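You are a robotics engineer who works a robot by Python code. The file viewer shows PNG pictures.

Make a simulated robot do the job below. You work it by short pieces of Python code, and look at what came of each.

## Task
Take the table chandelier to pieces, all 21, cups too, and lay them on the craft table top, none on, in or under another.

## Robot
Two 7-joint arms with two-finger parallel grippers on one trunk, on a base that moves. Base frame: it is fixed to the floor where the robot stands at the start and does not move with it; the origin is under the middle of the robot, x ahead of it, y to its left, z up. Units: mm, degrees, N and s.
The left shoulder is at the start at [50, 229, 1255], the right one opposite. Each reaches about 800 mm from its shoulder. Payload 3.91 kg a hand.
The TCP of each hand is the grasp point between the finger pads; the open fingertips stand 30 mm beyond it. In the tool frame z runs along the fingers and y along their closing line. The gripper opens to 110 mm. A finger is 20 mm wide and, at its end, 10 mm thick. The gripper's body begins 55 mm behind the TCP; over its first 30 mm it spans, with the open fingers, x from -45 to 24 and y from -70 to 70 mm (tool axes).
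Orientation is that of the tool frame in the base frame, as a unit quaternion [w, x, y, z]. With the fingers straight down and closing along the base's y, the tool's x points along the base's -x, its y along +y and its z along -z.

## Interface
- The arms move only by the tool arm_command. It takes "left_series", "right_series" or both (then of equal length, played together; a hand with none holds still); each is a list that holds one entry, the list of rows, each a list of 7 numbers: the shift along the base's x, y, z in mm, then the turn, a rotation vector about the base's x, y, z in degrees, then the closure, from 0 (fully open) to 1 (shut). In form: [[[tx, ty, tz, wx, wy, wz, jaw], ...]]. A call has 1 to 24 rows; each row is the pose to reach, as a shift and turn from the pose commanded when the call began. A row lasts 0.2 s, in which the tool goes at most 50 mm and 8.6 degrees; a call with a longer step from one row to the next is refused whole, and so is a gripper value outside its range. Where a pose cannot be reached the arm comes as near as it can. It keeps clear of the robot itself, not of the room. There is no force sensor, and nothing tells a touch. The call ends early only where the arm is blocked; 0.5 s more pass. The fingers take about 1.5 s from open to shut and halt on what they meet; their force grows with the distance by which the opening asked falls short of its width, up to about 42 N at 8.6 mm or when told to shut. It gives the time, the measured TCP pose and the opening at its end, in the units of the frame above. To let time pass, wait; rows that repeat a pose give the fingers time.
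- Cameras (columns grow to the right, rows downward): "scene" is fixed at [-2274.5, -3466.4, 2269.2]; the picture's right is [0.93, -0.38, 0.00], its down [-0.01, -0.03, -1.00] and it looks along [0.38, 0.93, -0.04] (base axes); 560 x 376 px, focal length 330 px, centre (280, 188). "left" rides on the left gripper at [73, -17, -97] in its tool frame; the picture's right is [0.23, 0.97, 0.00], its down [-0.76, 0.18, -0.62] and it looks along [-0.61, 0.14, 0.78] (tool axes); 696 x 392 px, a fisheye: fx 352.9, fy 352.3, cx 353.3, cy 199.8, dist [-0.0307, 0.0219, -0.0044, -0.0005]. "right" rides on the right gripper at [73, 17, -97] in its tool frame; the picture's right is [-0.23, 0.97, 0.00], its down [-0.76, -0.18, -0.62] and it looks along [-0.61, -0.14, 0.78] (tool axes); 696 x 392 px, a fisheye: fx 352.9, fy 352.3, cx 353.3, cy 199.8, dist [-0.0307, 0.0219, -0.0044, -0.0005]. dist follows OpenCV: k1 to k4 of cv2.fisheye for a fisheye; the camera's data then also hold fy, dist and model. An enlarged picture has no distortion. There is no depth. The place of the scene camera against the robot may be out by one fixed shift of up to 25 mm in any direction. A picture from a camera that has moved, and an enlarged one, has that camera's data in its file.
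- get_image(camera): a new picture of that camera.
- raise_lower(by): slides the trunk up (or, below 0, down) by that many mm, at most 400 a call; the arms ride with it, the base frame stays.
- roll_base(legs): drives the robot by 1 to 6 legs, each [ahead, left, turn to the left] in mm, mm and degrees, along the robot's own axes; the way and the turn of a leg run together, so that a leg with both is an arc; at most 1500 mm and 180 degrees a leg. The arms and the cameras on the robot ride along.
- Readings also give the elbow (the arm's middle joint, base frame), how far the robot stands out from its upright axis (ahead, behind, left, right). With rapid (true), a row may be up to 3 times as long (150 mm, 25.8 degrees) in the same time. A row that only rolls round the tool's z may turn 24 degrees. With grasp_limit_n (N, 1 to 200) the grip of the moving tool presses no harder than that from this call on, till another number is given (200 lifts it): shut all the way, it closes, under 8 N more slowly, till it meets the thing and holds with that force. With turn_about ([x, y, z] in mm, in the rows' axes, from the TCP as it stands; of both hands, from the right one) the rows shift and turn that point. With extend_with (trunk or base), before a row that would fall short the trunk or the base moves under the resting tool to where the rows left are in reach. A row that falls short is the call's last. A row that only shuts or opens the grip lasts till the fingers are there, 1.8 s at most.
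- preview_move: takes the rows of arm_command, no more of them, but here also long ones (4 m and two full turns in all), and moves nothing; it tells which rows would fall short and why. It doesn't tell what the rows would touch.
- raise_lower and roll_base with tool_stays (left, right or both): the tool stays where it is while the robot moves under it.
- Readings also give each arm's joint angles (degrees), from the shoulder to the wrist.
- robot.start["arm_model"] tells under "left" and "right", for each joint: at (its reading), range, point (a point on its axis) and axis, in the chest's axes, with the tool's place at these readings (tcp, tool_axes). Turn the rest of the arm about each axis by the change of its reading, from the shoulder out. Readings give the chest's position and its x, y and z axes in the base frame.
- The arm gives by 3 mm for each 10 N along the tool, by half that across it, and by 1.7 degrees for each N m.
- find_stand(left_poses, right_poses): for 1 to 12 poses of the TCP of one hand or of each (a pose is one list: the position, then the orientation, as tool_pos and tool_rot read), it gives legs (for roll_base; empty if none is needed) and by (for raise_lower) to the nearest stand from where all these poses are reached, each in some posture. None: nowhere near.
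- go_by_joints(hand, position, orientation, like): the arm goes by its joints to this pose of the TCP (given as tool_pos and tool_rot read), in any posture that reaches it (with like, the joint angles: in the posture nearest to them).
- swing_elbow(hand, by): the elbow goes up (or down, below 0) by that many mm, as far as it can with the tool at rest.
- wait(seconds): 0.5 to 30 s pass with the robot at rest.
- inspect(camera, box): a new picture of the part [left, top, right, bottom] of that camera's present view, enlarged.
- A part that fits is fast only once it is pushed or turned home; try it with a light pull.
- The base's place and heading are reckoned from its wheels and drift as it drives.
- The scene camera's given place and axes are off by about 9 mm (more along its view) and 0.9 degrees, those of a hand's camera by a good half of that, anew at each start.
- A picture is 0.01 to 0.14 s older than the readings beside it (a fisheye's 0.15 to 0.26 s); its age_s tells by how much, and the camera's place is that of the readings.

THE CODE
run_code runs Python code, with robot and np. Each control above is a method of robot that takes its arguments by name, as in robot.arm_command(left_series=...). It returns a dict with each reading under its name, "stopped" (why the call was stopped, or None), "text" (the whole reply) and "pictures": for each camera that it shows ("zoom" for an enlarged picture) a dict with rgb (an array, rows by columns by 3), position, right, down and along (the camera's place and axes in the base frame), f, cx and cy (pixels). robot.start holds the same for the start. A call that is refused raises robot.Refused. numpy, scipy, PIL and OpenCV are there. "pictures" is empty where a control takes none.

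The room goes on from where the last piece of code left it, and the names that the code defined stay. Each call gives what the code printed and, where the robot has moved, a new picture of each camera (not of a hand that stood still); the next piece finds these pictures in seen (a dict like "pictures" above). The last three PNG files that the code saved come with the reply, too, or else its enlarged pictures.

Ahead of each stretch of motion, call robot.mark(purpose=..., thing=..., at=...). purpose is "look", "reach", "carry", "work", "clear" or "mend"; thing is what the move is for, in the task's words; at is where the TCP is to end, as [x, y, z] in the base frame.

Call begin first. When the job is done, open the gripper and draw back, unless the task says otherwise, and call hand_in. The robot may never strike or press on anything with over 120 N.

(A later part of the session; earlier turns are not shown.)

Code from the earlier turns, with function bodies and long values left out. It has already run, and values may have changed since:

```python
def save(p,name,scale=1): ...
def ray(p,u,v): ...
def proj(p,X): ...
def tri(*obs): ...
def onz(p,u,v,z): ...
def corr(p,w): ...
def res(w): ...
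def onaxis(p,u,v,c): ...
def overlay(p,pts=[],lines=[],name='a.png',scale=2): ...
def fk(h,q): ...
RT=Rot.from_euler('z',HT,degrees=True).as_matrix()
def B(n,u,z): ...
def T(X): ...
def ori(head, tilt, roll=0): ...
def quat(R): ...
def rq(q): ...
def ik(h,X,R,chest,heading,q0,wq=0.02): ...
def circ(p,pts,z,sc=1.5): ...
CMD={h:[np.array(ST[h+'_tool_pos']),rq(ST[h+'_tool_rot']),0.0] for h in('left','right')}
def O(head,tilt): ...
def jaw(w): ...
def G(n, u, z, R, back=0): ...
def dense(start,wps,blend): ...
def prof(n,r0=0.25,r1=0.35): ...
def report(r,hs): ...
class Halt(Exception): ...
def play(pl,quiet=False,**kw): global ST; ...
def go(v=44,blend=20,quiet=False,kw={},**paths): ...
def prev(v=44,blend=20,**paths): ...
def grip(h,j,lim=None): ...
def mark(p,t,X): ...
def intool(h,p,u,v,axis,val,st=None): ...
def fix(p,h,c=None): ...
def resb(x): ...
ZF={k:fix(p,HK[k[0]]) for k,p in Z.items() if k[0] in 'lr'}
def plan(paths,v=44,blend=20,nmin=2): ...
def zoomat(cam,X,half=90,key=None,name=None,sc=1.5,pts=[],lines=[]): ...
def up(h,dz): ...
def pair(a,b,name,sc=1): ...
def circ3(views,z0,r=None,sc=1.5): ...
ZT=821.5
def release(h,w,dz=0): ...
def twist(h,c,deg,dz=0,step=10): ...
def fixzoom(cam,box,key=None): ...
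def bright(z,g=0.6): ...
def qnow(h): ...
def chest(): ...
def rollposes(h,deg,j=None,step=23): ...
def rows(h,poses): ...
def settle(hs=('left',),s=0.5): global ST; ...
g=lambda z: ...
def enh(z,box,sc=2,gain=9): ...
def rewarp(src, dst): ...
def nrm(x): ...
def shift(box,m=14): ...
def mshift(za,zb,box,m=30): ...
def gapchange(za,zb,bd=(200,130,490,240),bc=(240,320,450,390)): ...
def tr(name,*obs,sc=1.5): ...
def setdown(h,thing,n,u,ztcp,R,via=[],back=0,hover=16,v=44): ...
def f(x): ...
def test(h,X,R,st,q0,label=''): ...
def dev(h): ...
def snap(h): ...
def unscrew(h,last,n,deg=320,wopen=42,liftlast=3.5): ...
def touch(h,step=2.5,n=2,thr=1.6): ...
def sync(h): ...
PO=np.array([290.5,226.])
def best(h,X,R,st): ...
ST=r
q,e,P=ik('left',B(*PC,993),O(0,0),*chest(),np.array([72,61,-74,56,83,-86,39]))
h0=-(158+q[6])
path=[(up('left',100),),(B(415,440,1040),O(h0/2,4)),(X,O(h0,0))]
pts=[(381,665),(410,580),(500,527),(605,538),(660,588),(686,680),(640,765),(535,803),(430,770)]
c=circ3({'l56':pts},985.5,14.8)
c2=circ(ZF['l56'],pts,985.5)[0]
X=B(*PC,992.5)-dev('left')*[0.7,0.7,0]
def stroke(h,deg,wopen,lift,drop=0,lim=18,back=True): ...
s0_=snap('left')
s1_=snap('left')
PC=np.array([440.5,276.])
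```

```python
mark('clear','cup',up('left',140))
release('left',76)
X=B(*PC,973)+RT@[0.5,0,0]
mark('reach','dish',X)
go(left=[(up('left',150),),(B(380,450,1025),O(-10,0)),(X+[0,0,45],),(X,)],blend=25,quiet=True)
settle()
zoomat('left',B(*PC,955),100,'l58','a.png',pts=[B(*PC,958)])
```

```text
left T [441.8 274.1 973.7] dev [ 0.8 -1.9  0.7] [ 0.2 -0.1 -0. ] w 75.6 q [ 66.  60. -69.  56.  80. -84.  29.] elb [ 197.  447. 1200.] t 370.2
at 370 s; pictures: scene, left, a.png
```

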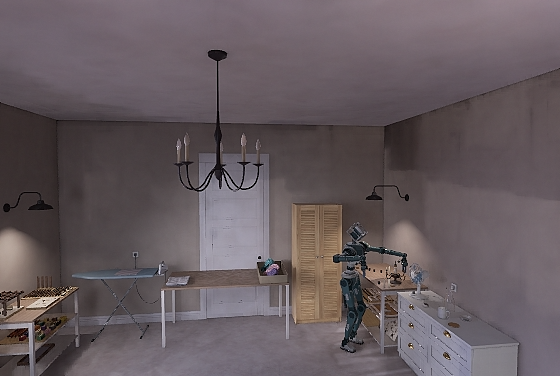

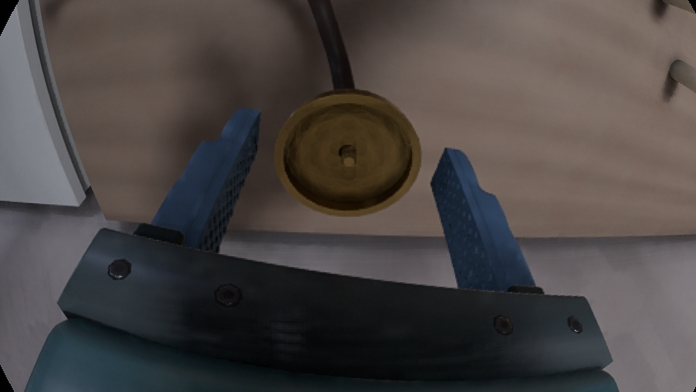

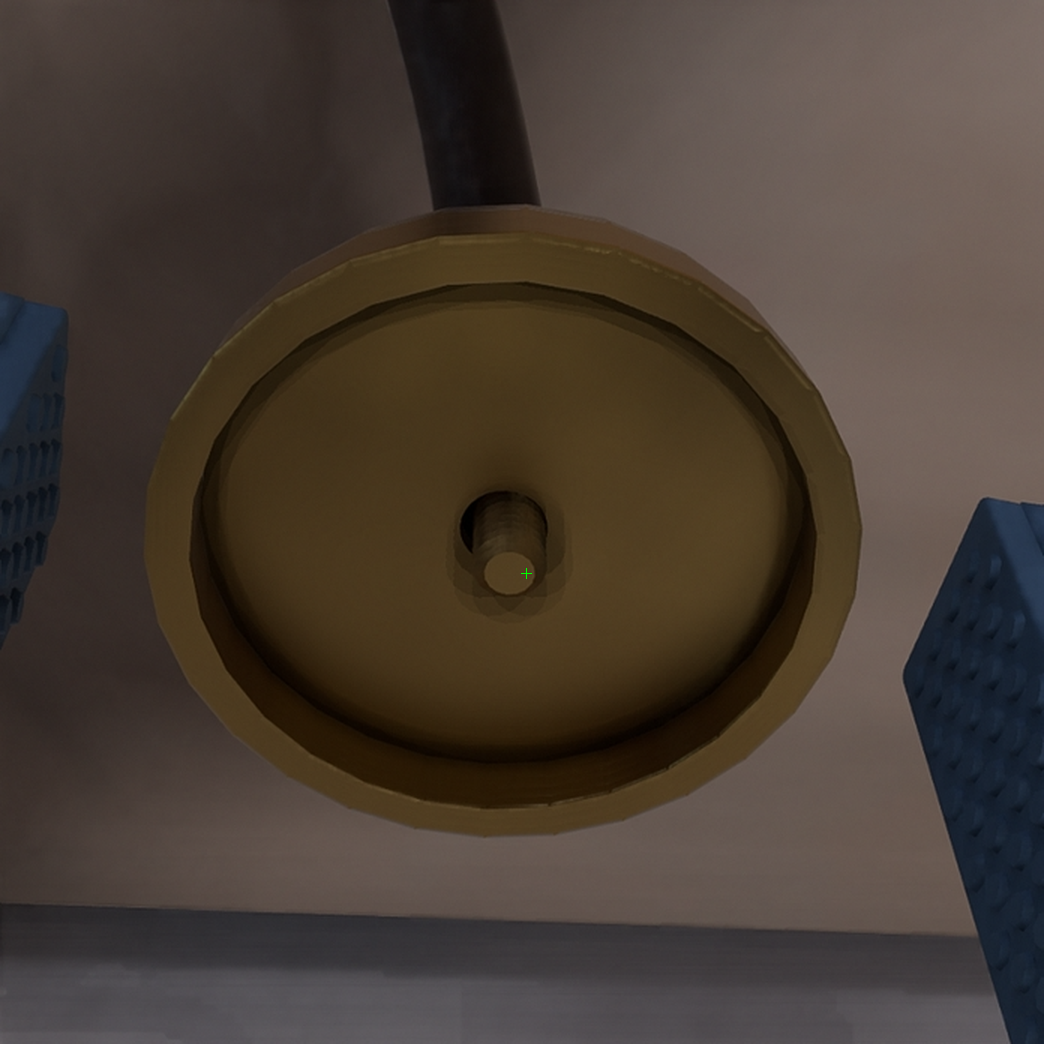

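```python
grip('left',1.0,14)
assert 53<ST['left_width']<58
mark('carry','dish',up('left',22))
go(left=[(up('left',22),)],v=14,quiet=True)
setdown('left','dish',425,440,850.5,O(-10,0),via=[(B(428,430,985),)],v=38)
assert 53<ST['left_width']<58
zoomat('left',B(425,440,825),120,'l59','a.png')
mark('clear','dish',up('left',60))
release('left',72)
X=B(*PO,1160)
q,e,P=ik('left',X,O(-117,0),*chest(),np.array([79,81,-71,104,90,-98,-40]));print(q,e)
path=[(up('left',170),),(B(370,340,1150),O(-70,0),jaw(56)),(X,O(-117,0))]
prev(left=path)
mark('reach','top loop',X)
go(left=path,blend=30,quiet=True)
settle()
zoomat('left',B(*PO,1075),100,'l60','b.png',pts=[B(*PO,1112),B(*PO,1070)])
```

```text
left T [441.9 274.2 973.9] dev [ 0.9 -1.8  0.9] [-0.2  0.1 -0. ] w 54.8 q [ 66.  60. -68.  56.  80. -84.  28.] elb [ 197.  444. 1199.] t 372.1
left T [424.4 439.7 851.4] dev [-0.6 -0.3  0.9] [ 0.2  0.  -0.2] w 54.8 q [ 46.  70. -73.  49.  96. -62.  10.] elb [ 167.  510. 1183.] t 376.4
[  85.9   71.4  -68.7   99.5   91.6 -107.4  -44. ] 0.00258097188563054
24 every row is in reach
left T [ 289.7  225.1 1161.4] dev [-0.8 -0.9  1.4] [ 0.2 -0.   0. ] w 56.0 q [  77.   70.  -57.  100.   89. -111.  -44.] elb [ 188.  491. 1244.] t 382.5
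at 383 s; pictures: scene, left, a.png, b.png
```

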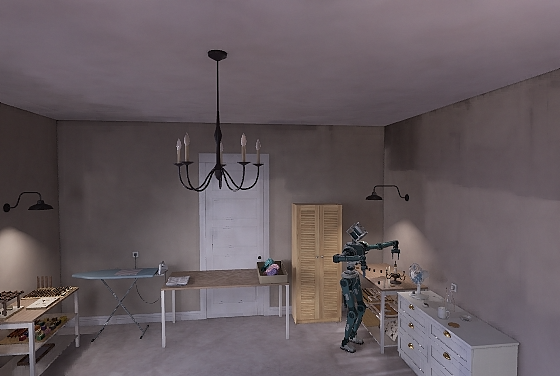

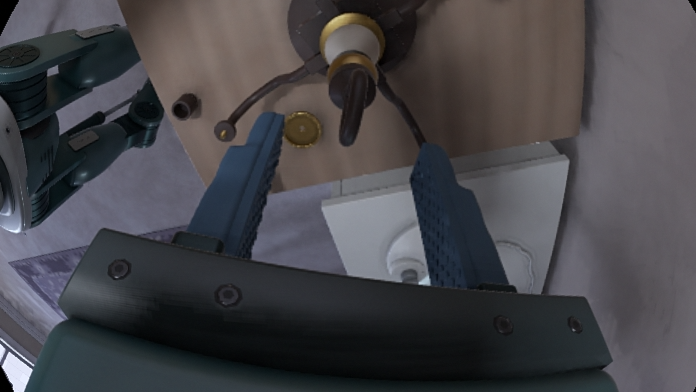

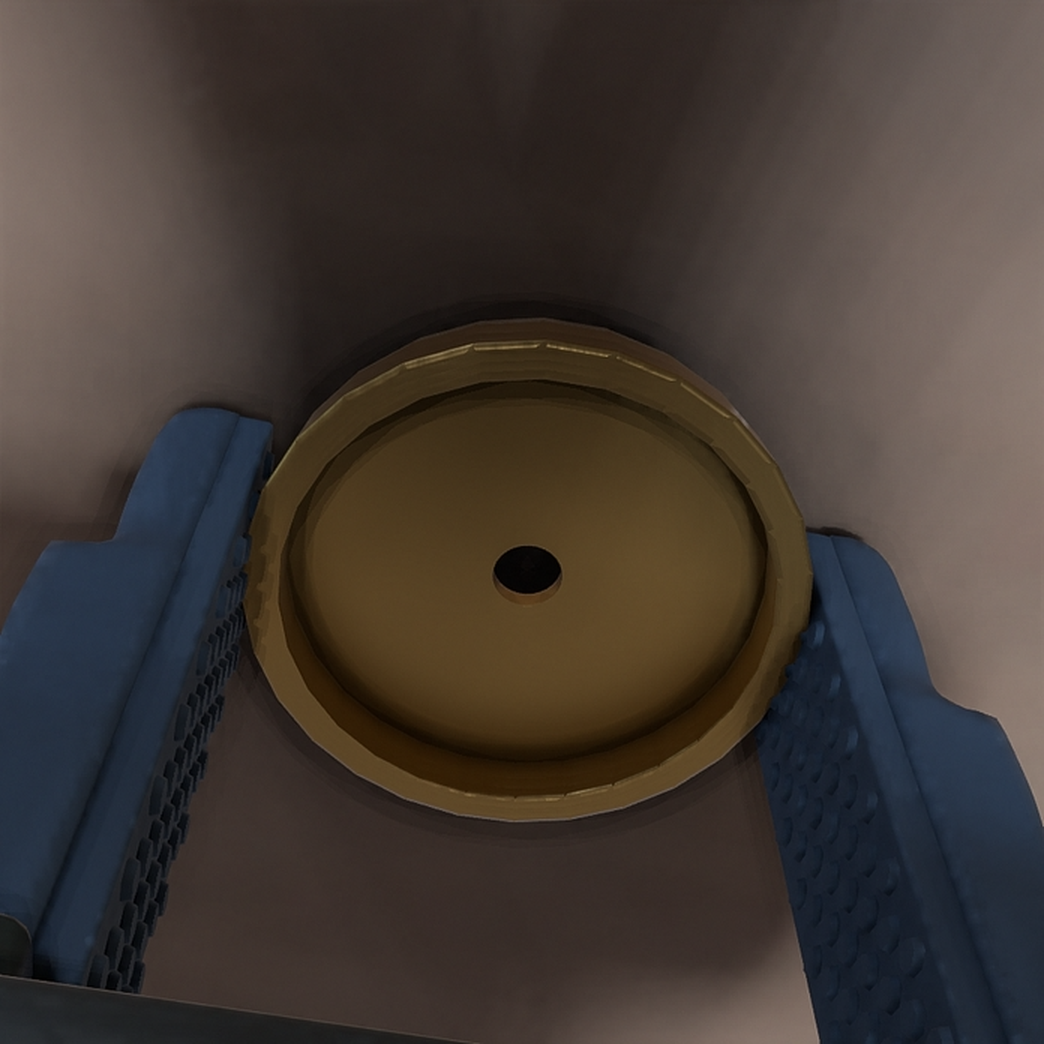

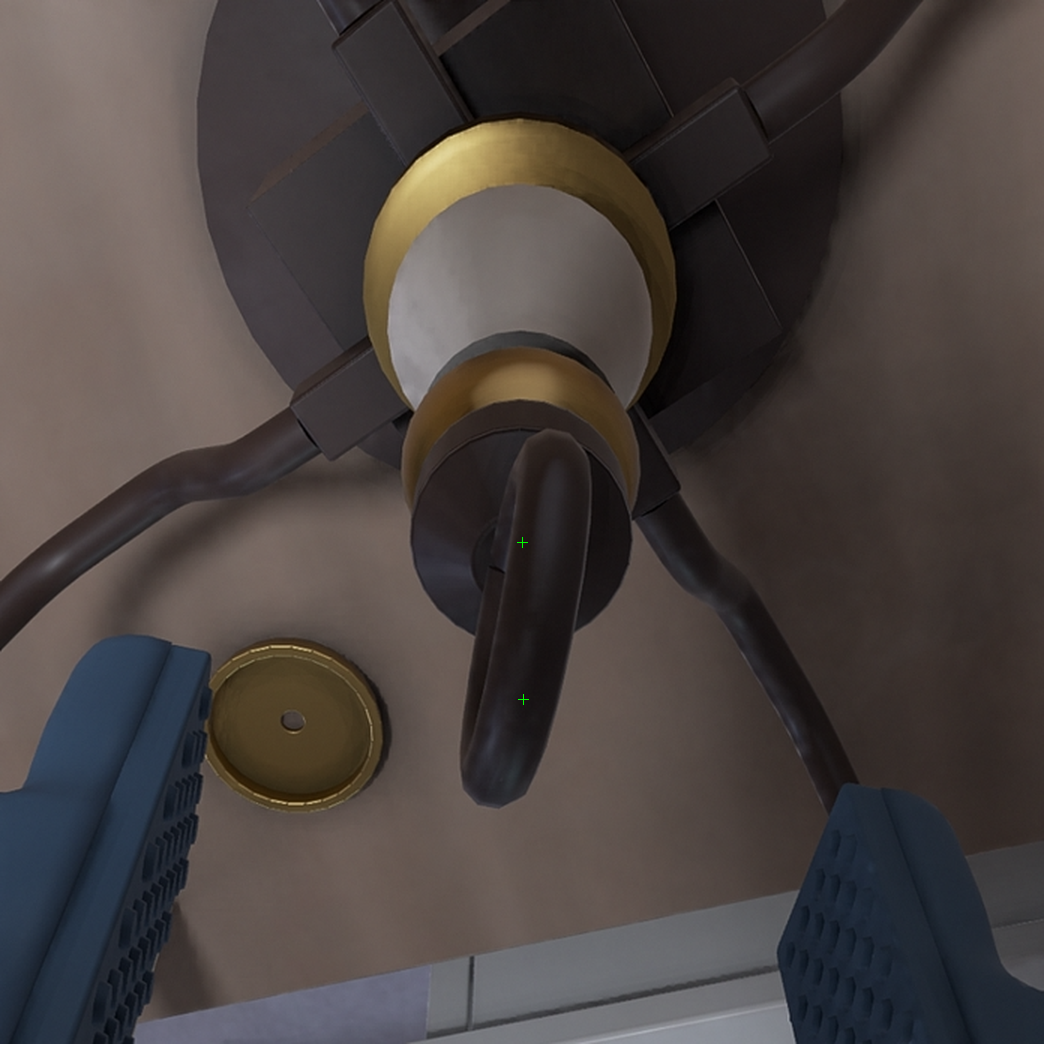

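```python
old=(RT@[0.5,-4,0])[:2]
cO=B(*PO,0)[:2]+old
for nm,(u,v) in dict(loopc=(543,864),nutrim=(603,760),ball=(637,692),vasetop=(662,650),belly=(738,510),disc=(770,450)).items():
    X=onaxis(ZF['l3c'],u/1.5,v/1.5,cO);print(nm,X[2].round(1),(X[:2]-cO).round(1))
zs=ZF['sfan']
for nm,(u,v) in dict(looptop=(253,122),apex=(253,183),nutrim=(253,195),nutbot=(252,210),ball=(252,236),vasetop=(252,259),belly=(251,345),disc=(250,387),discbot=(250,396)).items(): print(nm,onaxis(zs,u/2.5,v/2.5,cO)[2].round(1),end='; ')
print()
a_=T(onz(ZF['l60'],552/1.5,455/1.5,1091));b_=T(onz(ZF['l60'],497/1.5,775/1.5,1100));print(a_,b_,np.degrees(np.arctan2(*(b_-a_)[1::-1])))
print('nut',circ(ZF['l60'],[(411,535),(445,460),(520,429),(600,460),(632,535),(600,610),(450,615)],1064))
print('disc',circ(ZF['l60'],[(363,280),(400,172),(520,119),(635,170),(677,280),(655,370),(385,370)],944))
print('belly',circ(ZF['l60'],[(388,310),(430,220),(520,184),(610,220),(653,310),(635,385),(405,385)],968))
print('ball',circ(ZF['l60'],[(401,470),(440,378),(522,348),(600,378),(640,470)],1040))
```

```text
loopc 1091.7 [-0.7 -0.5]
nutrim 1062.3 [-0.4 -0.2]
ball 1041.1 [-0.9 -0.6]
vasetop 1026.4 [-0.6 -0.4]
belly 970.9 [-0.9 -0.6]
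disc 943.0 [-1.1 -0.8]
looptop 1112.3; apex 1073.3; nutrim 1065.6; nutbot 1055.9; ball 1039.3; vasetop 1024.6; belly 969.4; disc 942.4; discbot 936.6; 
[ 297.7  242.2 1091. ] [ 283.9  211.9 1100. ] -114.52826369154626
nut (array([ 289.9,  224.1, 1064. ,   13.7]), array([ 0.2, -0.1, -0.1,  0. ,  0.1, -0. , -0.1]))
disc (array([289.8, 224.4, 944. ,  29. ]), array([ 0. ,  0.4, -0.5,  0.1,  0.1, -0.1, -0.2]))
belly (array([289.9, 224.7, 968. ,  22.6]), array([ 0.3,  0. , -0.3,  0. ,  0.4, -0.3, -0.2]))
ball (array([ 289.8,  224.3, 1040. ,   16.4]), array([-0. ,  0.1, -0.1,  0. ,  0. ]))
at 383 s; pictures: none, as the robot has not moved
```

```python
PO=np.array([290.2,224.9])
X=B(*PO,1105)-dev('left')*[0.6,0.6,0.6]
mark('reach','top loop',X)
go(left=[(X,O(-114.5,0),jaw(30))],v=25)
mark('work','top loop',X+[0,0,5])
grip('left',1.0,22)
BOXF=[270,10,440,180]
def snapf():
    robot.get_image(camera='left');return fixzoom('left',BOXF)
f0=snapf()
play({'left':rollposes('left',180,step=18)})
f1=snapf();pair(bright(f0),bright(f1),'a.png')
```

```text
left T [ 290.3  224.8 1105.4] dev [-0.4 -0.7  1.2] [0.2 0.1 0.1] w 42.2 q [  70.   71.  -59.  101.   86. -102.  -42.] elb [ 183.  497. 1234.] t 383.6
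left T [ 292.3  225.1 1106.2] dev [ 1.6 -0.4  2. ] [-0.2  0.1 -0.1] w 7.7 q [  70.   72.  -59.  101.   86. -102.  -42.] elb [ 185.  500. 1233.] t 385.6
left T [ 290.8  225.5 1106.2] dev [0.1 0.1 2. ] [ 0.2 -0.   0.1] w 7.6 q [  70.   71.  -59.  101.   86. -103.  138.] elb [ 185.  497. 1230.] t 388.5
at 388 s; pictures: scene, left, a.png
```

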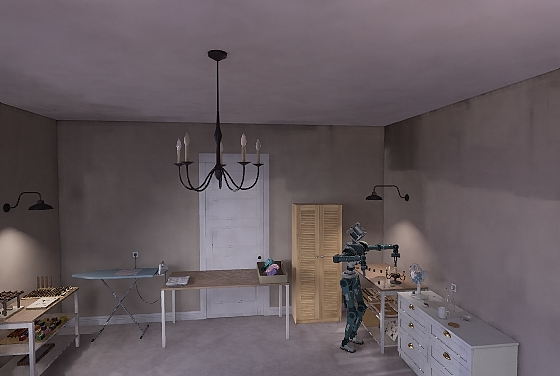

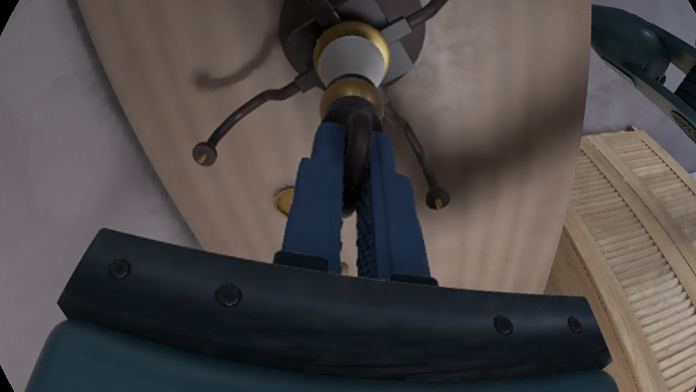

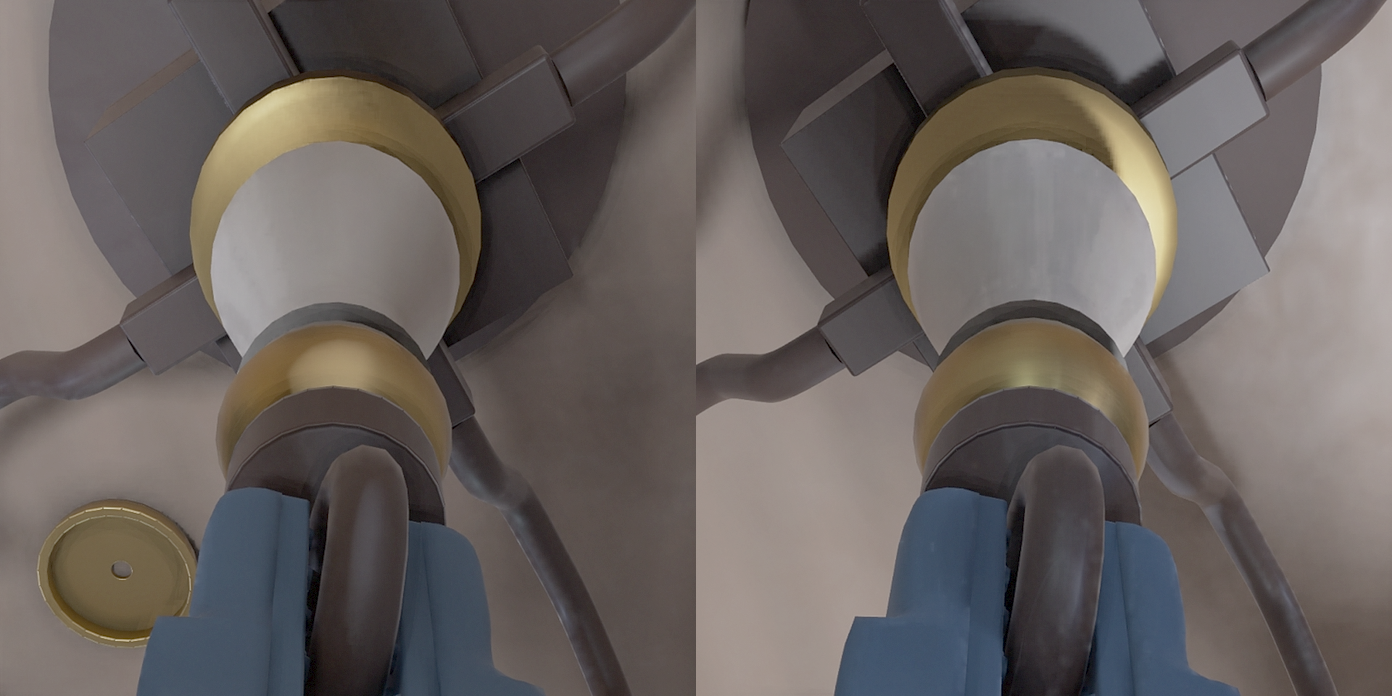

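```python
def fgap(a,b_):
    d,vd=mshift(a,b_,(235,300,440,360),22);c,vc=mshift(a,b_,(255,380,415,432),22);return c-d,vd,vc
print(fgap(f0,f1))
lastf=f1;tot=180
for i in range(3):
    stroke('left',270,58,0,-1.0,lim=22);tot+=270
    cur=snapf();gc=fgap(lastf,cur);print(tot,'gap',gc);pair(bright(lastf),bright(cur),'a.png');lastf=cur
    if gc[0]>9 or gc[0]<2:break
```

```text
(3, 0.83, 0.85)
left T [ 290.9  225.1 1107.2] dev [ 0.2 -0.5  2. ] [ 0.   0.2 -0.2] w 41.2 q [  69.   71.  -59.  101.   86. -102.  138.] elb [ 184.  499. 1234.] t 396.8
450 gap (3, 0.98, 0.97)
left T [ 290.7  224.8 1108.7] dev [-0.2 -0.4  2.5] [0.1 0.1 0. ] w 7.3 q [  71.   71.  -60.  101.   86. -103.  138.] elb [ 185.  500. 1234.] t 406.3
720 gap (2, 0.97, 0.99)
left T [ 291.   225.8 1109.2] dev [0.3 0.8 2. ] [ 0.1 -0.1  0.2] w 40.9 q [  70.   71.  -60.  101.   86. -103.  138.] elb [ 185.  496. 1235.] t 414.9
990 gap (2, 0.98, 0.98)
at 415 s; pictures: scene, left, a.png
```

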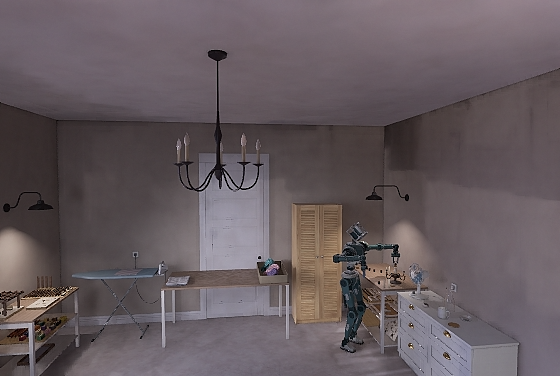

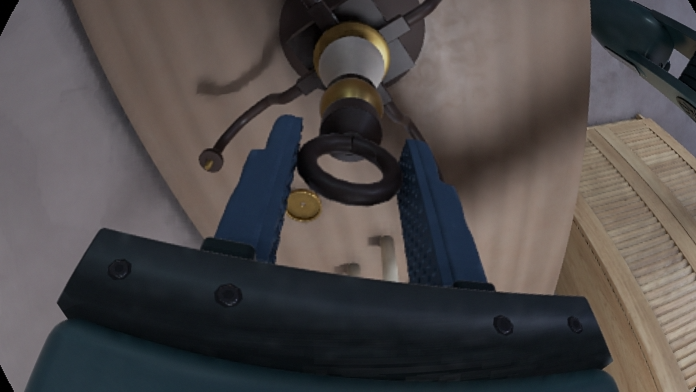

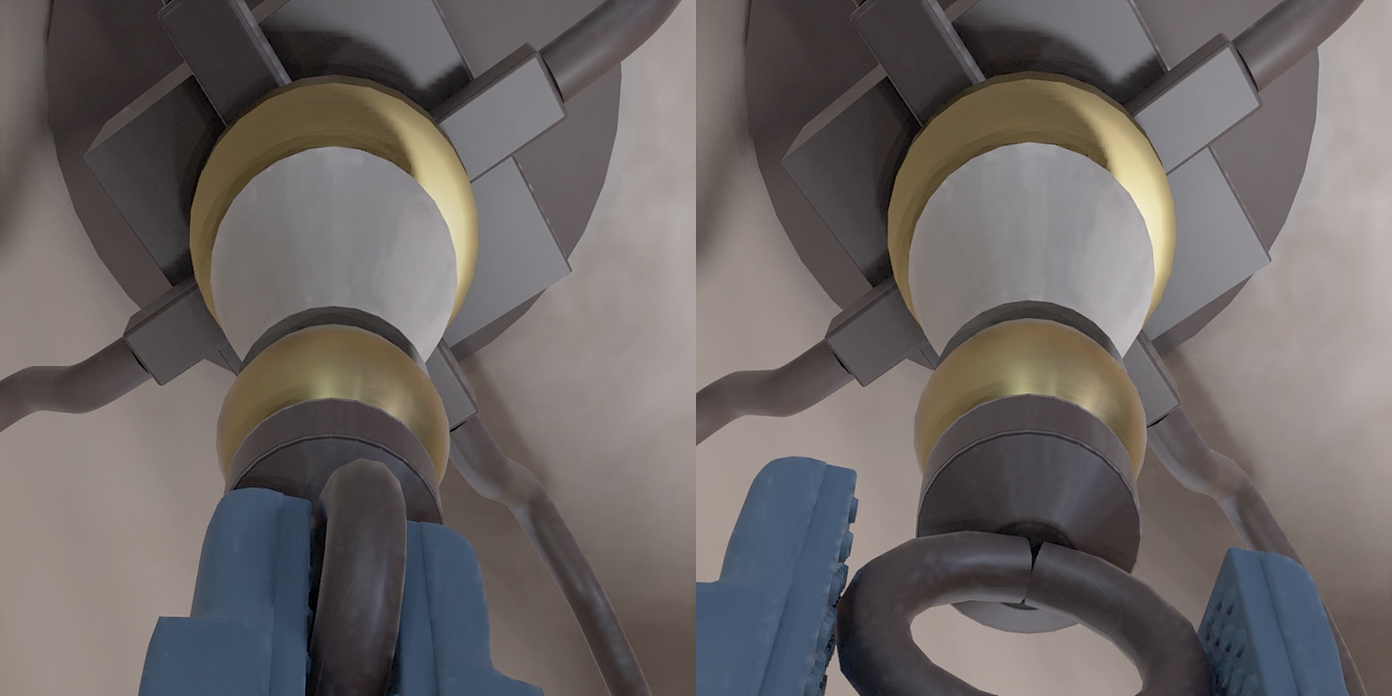

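```python
drop=-0.8
for i in range(4):
    stroke('left',270,58,3.0,drop,lim=22);tot+=270;drop=2.2
    cur=snapf();gc=fgap(lastf,cur);print(tot,'gap',gc);pair(bright(lastf),bright(cur),'a.png');lastf=cur
    if gc[0]>6 or gc[0]<1 or min(gc[1:])<0.7:break
```

```text
left T [ 290.7  224.2 1111.6] dev [-0.2 -1.3  0.6] [ 0.2 -0.1 -0.3] w 7.6 q [  73.   72.  -62.  101.   87. -103.  138.] elb [ 184.  502. 1236.] t 425.1
1260 gap (3, 0.98, 0.98)
left T [ 290.2  224.6 1112.4] dev [-0.6 -0.1  0.6] [ 0.2  0.1 -0.1] w 40.9 q [  70.   71.  -59.  101.   86. -104.  138.] elb [ 185.  498. 1235.] t 434.0
1530 gap (4, 0.96, 0.98)
left T [ 292.4  223.5 1112.9] dev [ 2.  -1.1  0.3] [0.2 0.1 0.2] w 7.4 q [  71.   71.  -60.  101.   86. -103.  138.] elb [ 184.  500. 1240.] t 444.3
1800 gap (0, 0.96, 0.92)
at 444 s; pictures: scene, left, a.png
```

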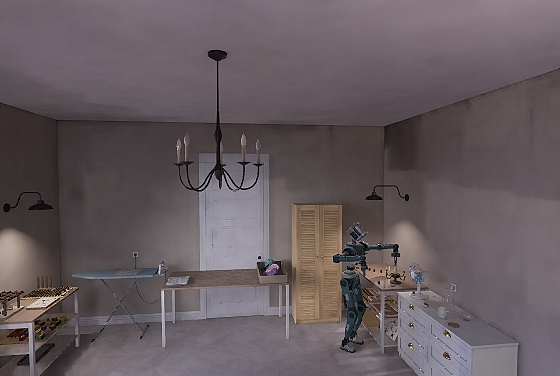

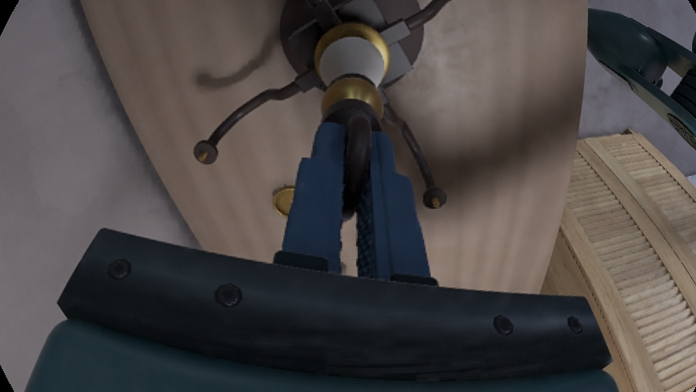

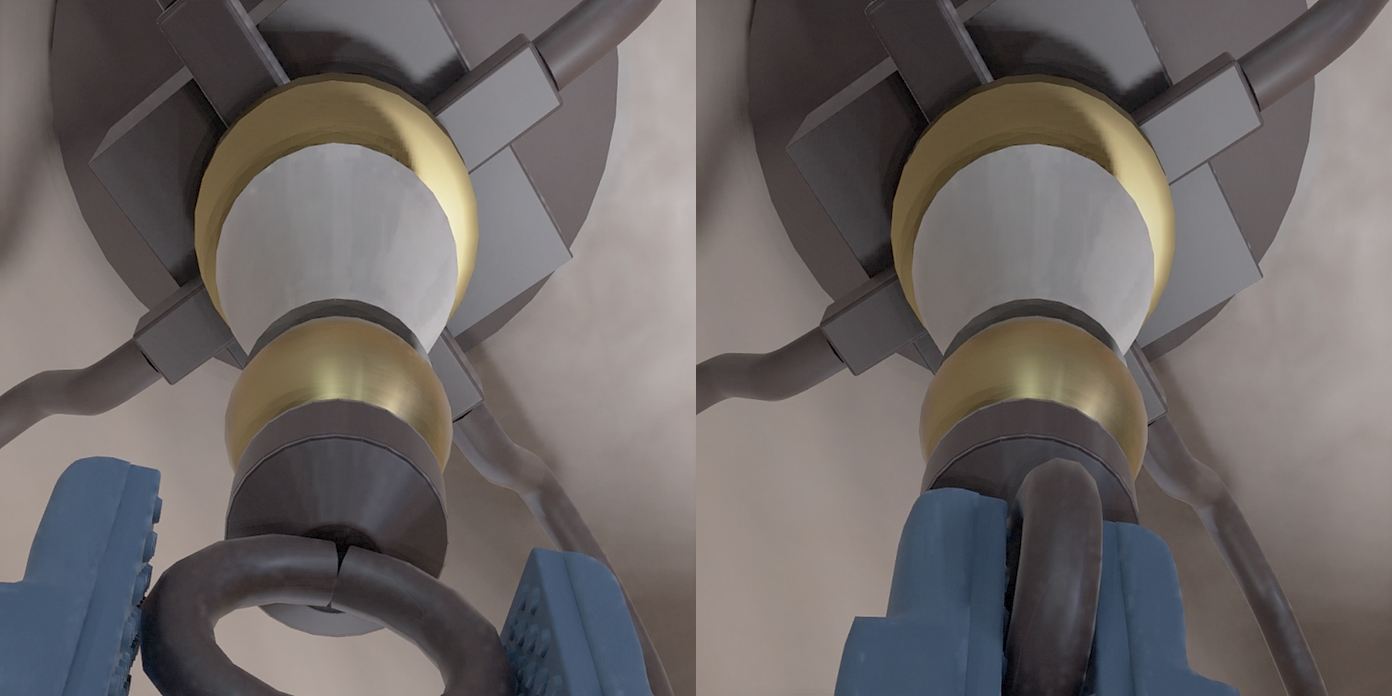

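```python
go(left=[(up('left',4),)],v=3)
settle()
cur=snapf();gc=fgap(lastf,cur);print(gc);pair(bright(lastf),bright(cur),'a.png')
```

```text
left T [ 291.2  224.6 1118.3] dev [ 0.8 -0.   1.7] [-0.  -0.2  0.1] w 7.4 q [  72.   71.  -60.  101.   87. -104.  138.] elb [ 186.  498. 1237.] t 445.1
left T [ 291.2  224.6 1118.4] dev [ 0.8 -0.   1.8] [-0.  -0.2  0.1] w 7.4 q [  72.   71.  -60.  101.   87. -104.  138.] elb [ 186.  498. 1237.] t 445.6
(11, 0.97, 0.95)
at 446 s; pictures: scene, left, a.png
```

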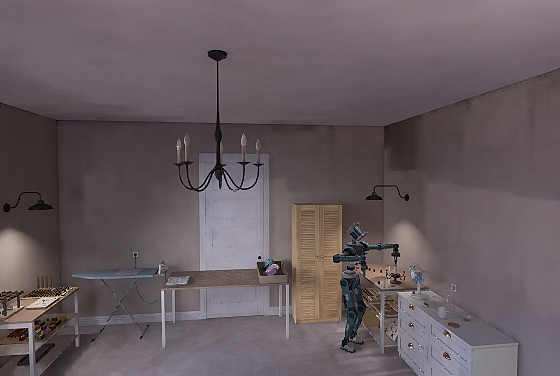

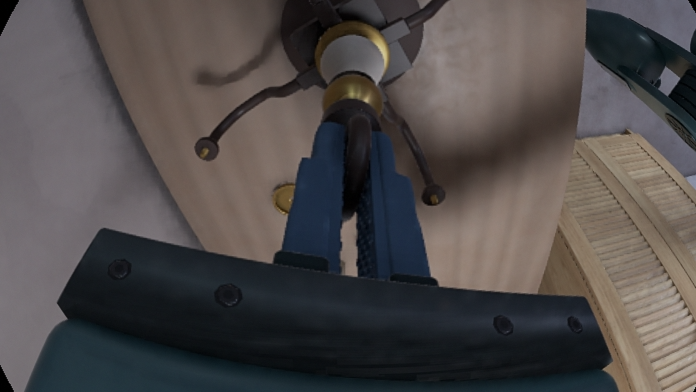

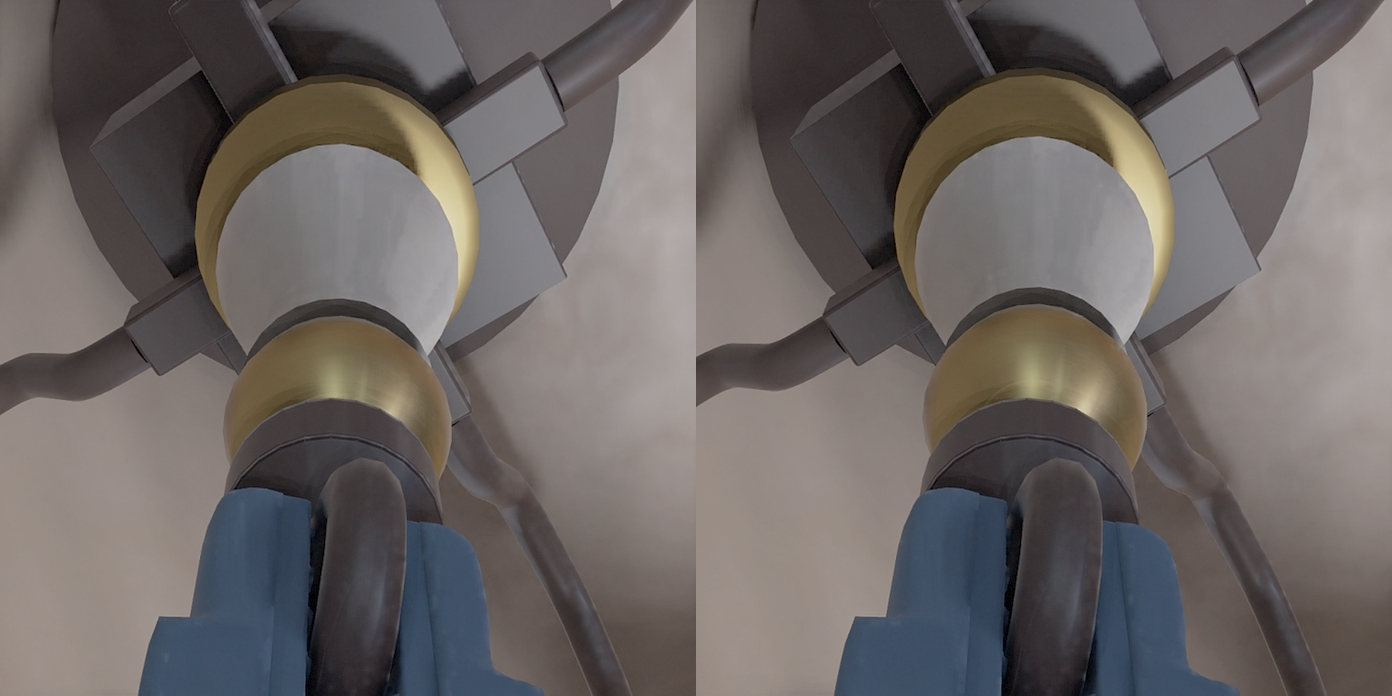

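```python
mark('carry','top loop',up('left',25))
go(left=[(up('left',25),)],v=14,quiet=True)
zoomat('left',B(*PO,1055),70,'l61','a.png',pts=[B(*PO,1055)])
test('left',B(290,745,872),O(30,0),(-295.4,250.9,-44.8,1262),[67,100,-125,64,130,-42,20])
setdown('left','top loop',290,745,871.5,O(30,0),via=[(B(290,400,1120),O(50,0)),(B(290,690,1030),O(30,0))])
assert ST['left_width']>5
touch('left',2.5,3,2.2)
zoomat('left',B(290,745,840),130,'l62','b.png')
```

```text
[  77.   98. -144.   50.  148.  -47.    1.] err 0.0 margin 3 (j3) elb [  93.  622. 1254.]
left T [290.8 744.9 872.5] dev [ 0.8 -0.1  1. ] [ 0.  -0.1 -0.3] w 7.4 q [ 113.  111. -145.   48.  108.  -60.   11.] elb [  45.  641. 1206.] t 451.8
left T [289.3 745.1 871.7] dev [-0.7  0.1  2.7] [ 0.  -0.1 -0.1] w 7.4 q [ 115.  112. -145.   48.  106.  -60.   11.] elb [  44.  641. 1203.] t 452.4
at 452 s; pictures: scene, left, a.png, b.png
```

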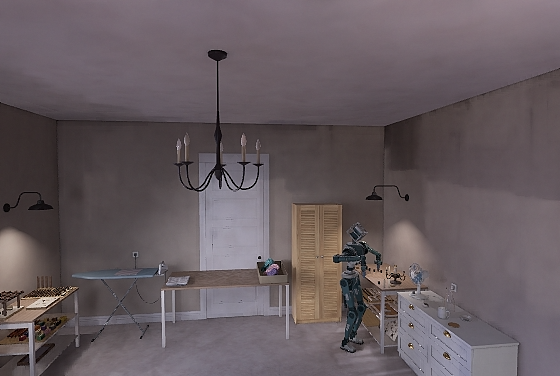

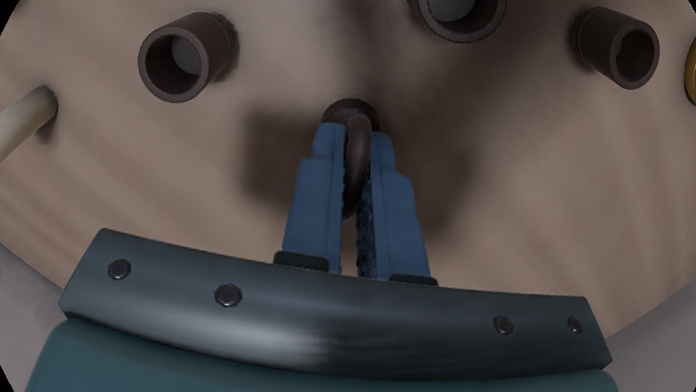

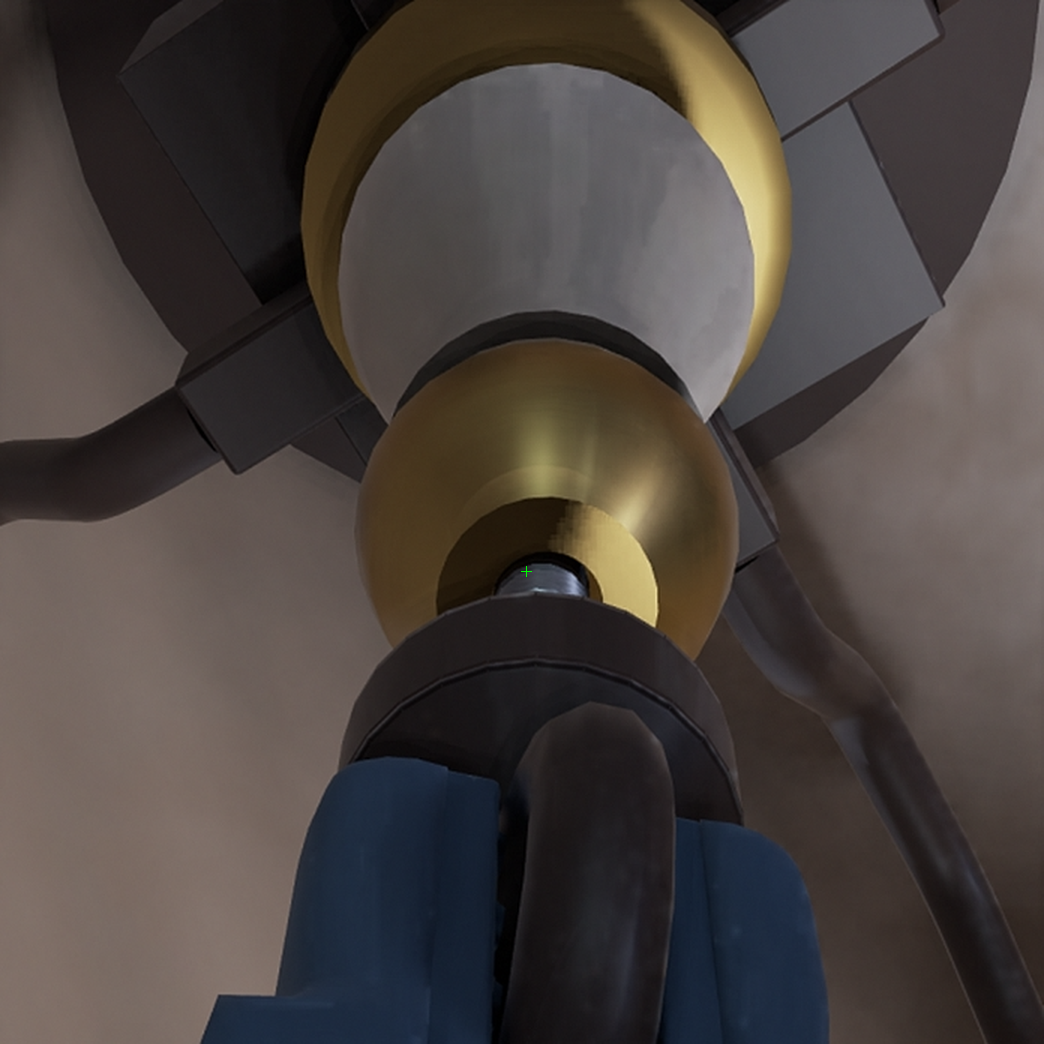

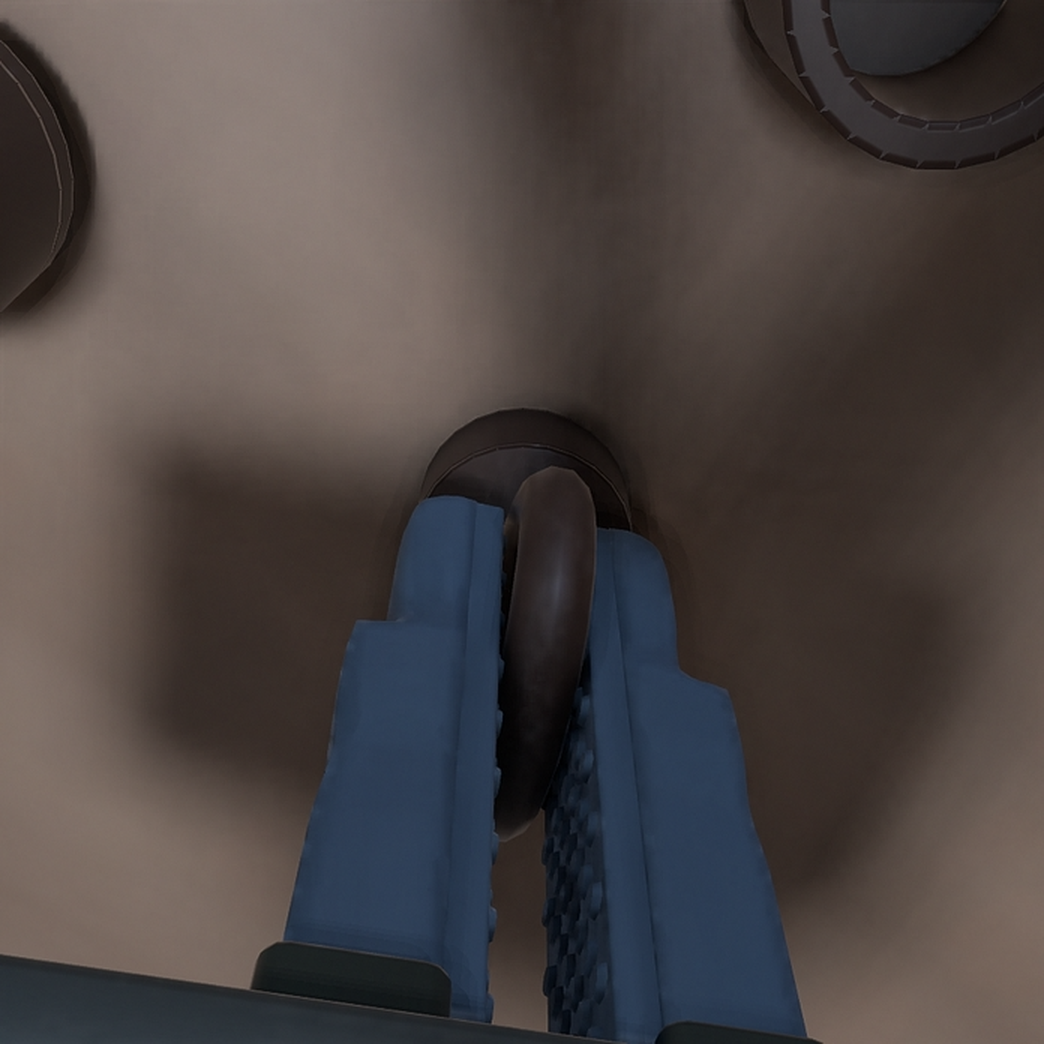

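```python
mark('clear','top loop',up('left',120))
release('left',52)
X=B(*PO,1058.5)+RT@[0.3,0.3,0]
mark('reach','ball',X)
go(left=[(up('left',130),),(B(290,400,1110),O(-10,0)),(X+[0,0,52],O(-20,0)),(X,)],blend=25,quiet=True)
settle()
zoomat('left',B(*PO,1030),100,'l63','a.png',pts=[B(*PO,1040),B(*PO,1061)])
```

```text
left T [ 290.8  224.6 1058.9] dev [ 0.3 -0.6  0.4] [ 0.1 -0.  -0.2] w 51.9 q [ 79.  73. -79. 102.  87. -91.  53.] elb [ 185.  503. 1248.] t 458.8
at 459 s; pictures: scene, left, a.png
```

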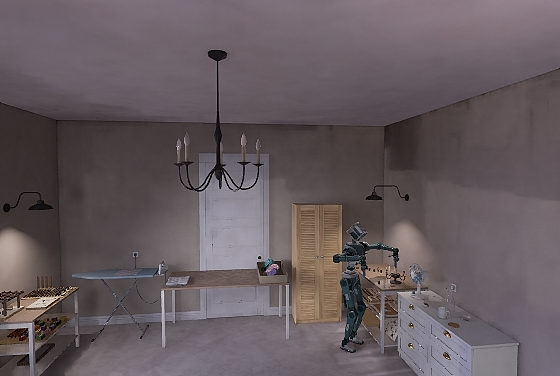

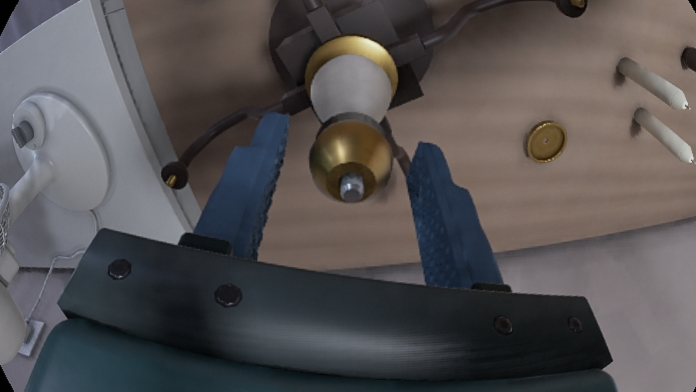

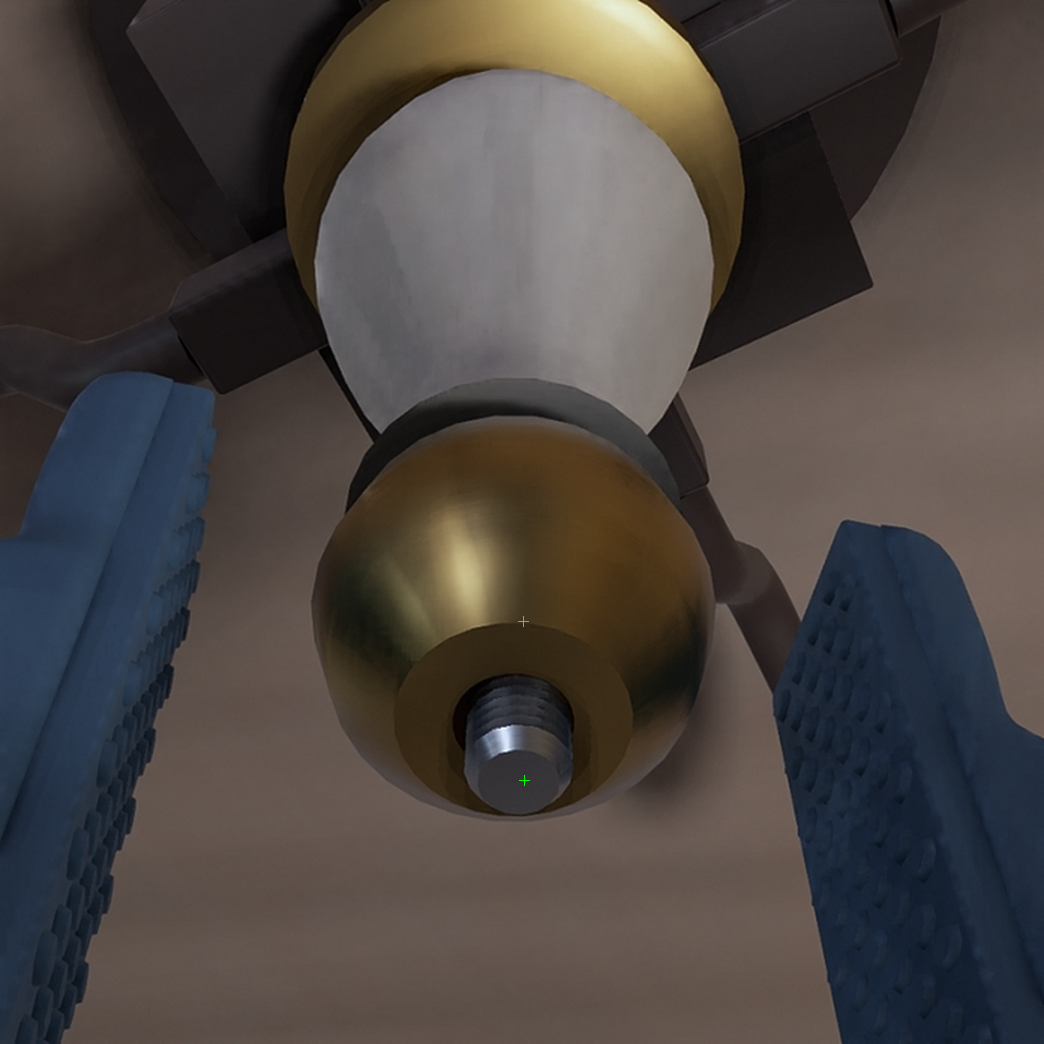

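```python
grip('left',1.0,14)
assert 29<ST['left_width']<35
zt=ST['left_tool_pos'][2]-1026+ZT-1.5
mark('carry','ball',up('left',48))
go(left=[(up('left',48),)],v=14)
assert dev('left')[2]>-1.5 and ST['left_width']>29
zoomat('left',B(*PO,1040),100,'l64','a.png',pts=[B(*PO,1026),B(*PO,1061)])
setdown('left','ball',232,615,zt,O(0,0),via=[(B(265,340,1090),),(B(232,560,1000),O(0,0))])
assert ST['left_width']>29
touch('left',2,3,2.0)
zoomat('left',B(232,615,835),110,'l65','b.png')
```

```text
left T [ 290.9  224.7 1058.9] dev [ 0.4 -0.5  0.4] [ 0.1 -0.  -0.2] w 32.3 q [ 79.  73. -79. 102.  87. -91.  53.] elb [ 185.  503. 1248.] t 460.7
left T [ 291.8  224.9 1108.1] dev [ 1.3 -0.3  1.6] [ 0.1 -0.  -0.2] w 32.3 q [ 83.  73. -76. 101.  90. -98.  53.] elb [ 185.  501. 1257.] t 462.2
left T [232.5 615.6 854.1] dev [0.5 0.6 1.2] [ 0.1 -0.1 -0.1] w 32.3 q [  87.  115. -131.   89.   92.  -46.   17.] elb [  22.  659. 1254.] t 466.9
left T [233.6 614.7 852.2] dev [ 1.6 -0.3  1.3] [ 0.1 -0.1 -0.1] w 32.3 q [  87.  115. -132.   89.   93.  -45.   17.] elb [  23.  657. 1250.] t 467.4
left T [233.6 614.7 852.2] dev [ 1.6 -0.3  3.3] [ 0.1 -0.1 -0.1] w 32.3 q [  87.  115. -132.   89.   93.  -45.   17.] elb [  21.  661. 1253.] t 467.7
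at 468 s; pictures: scene, left, a.png, b.png
```

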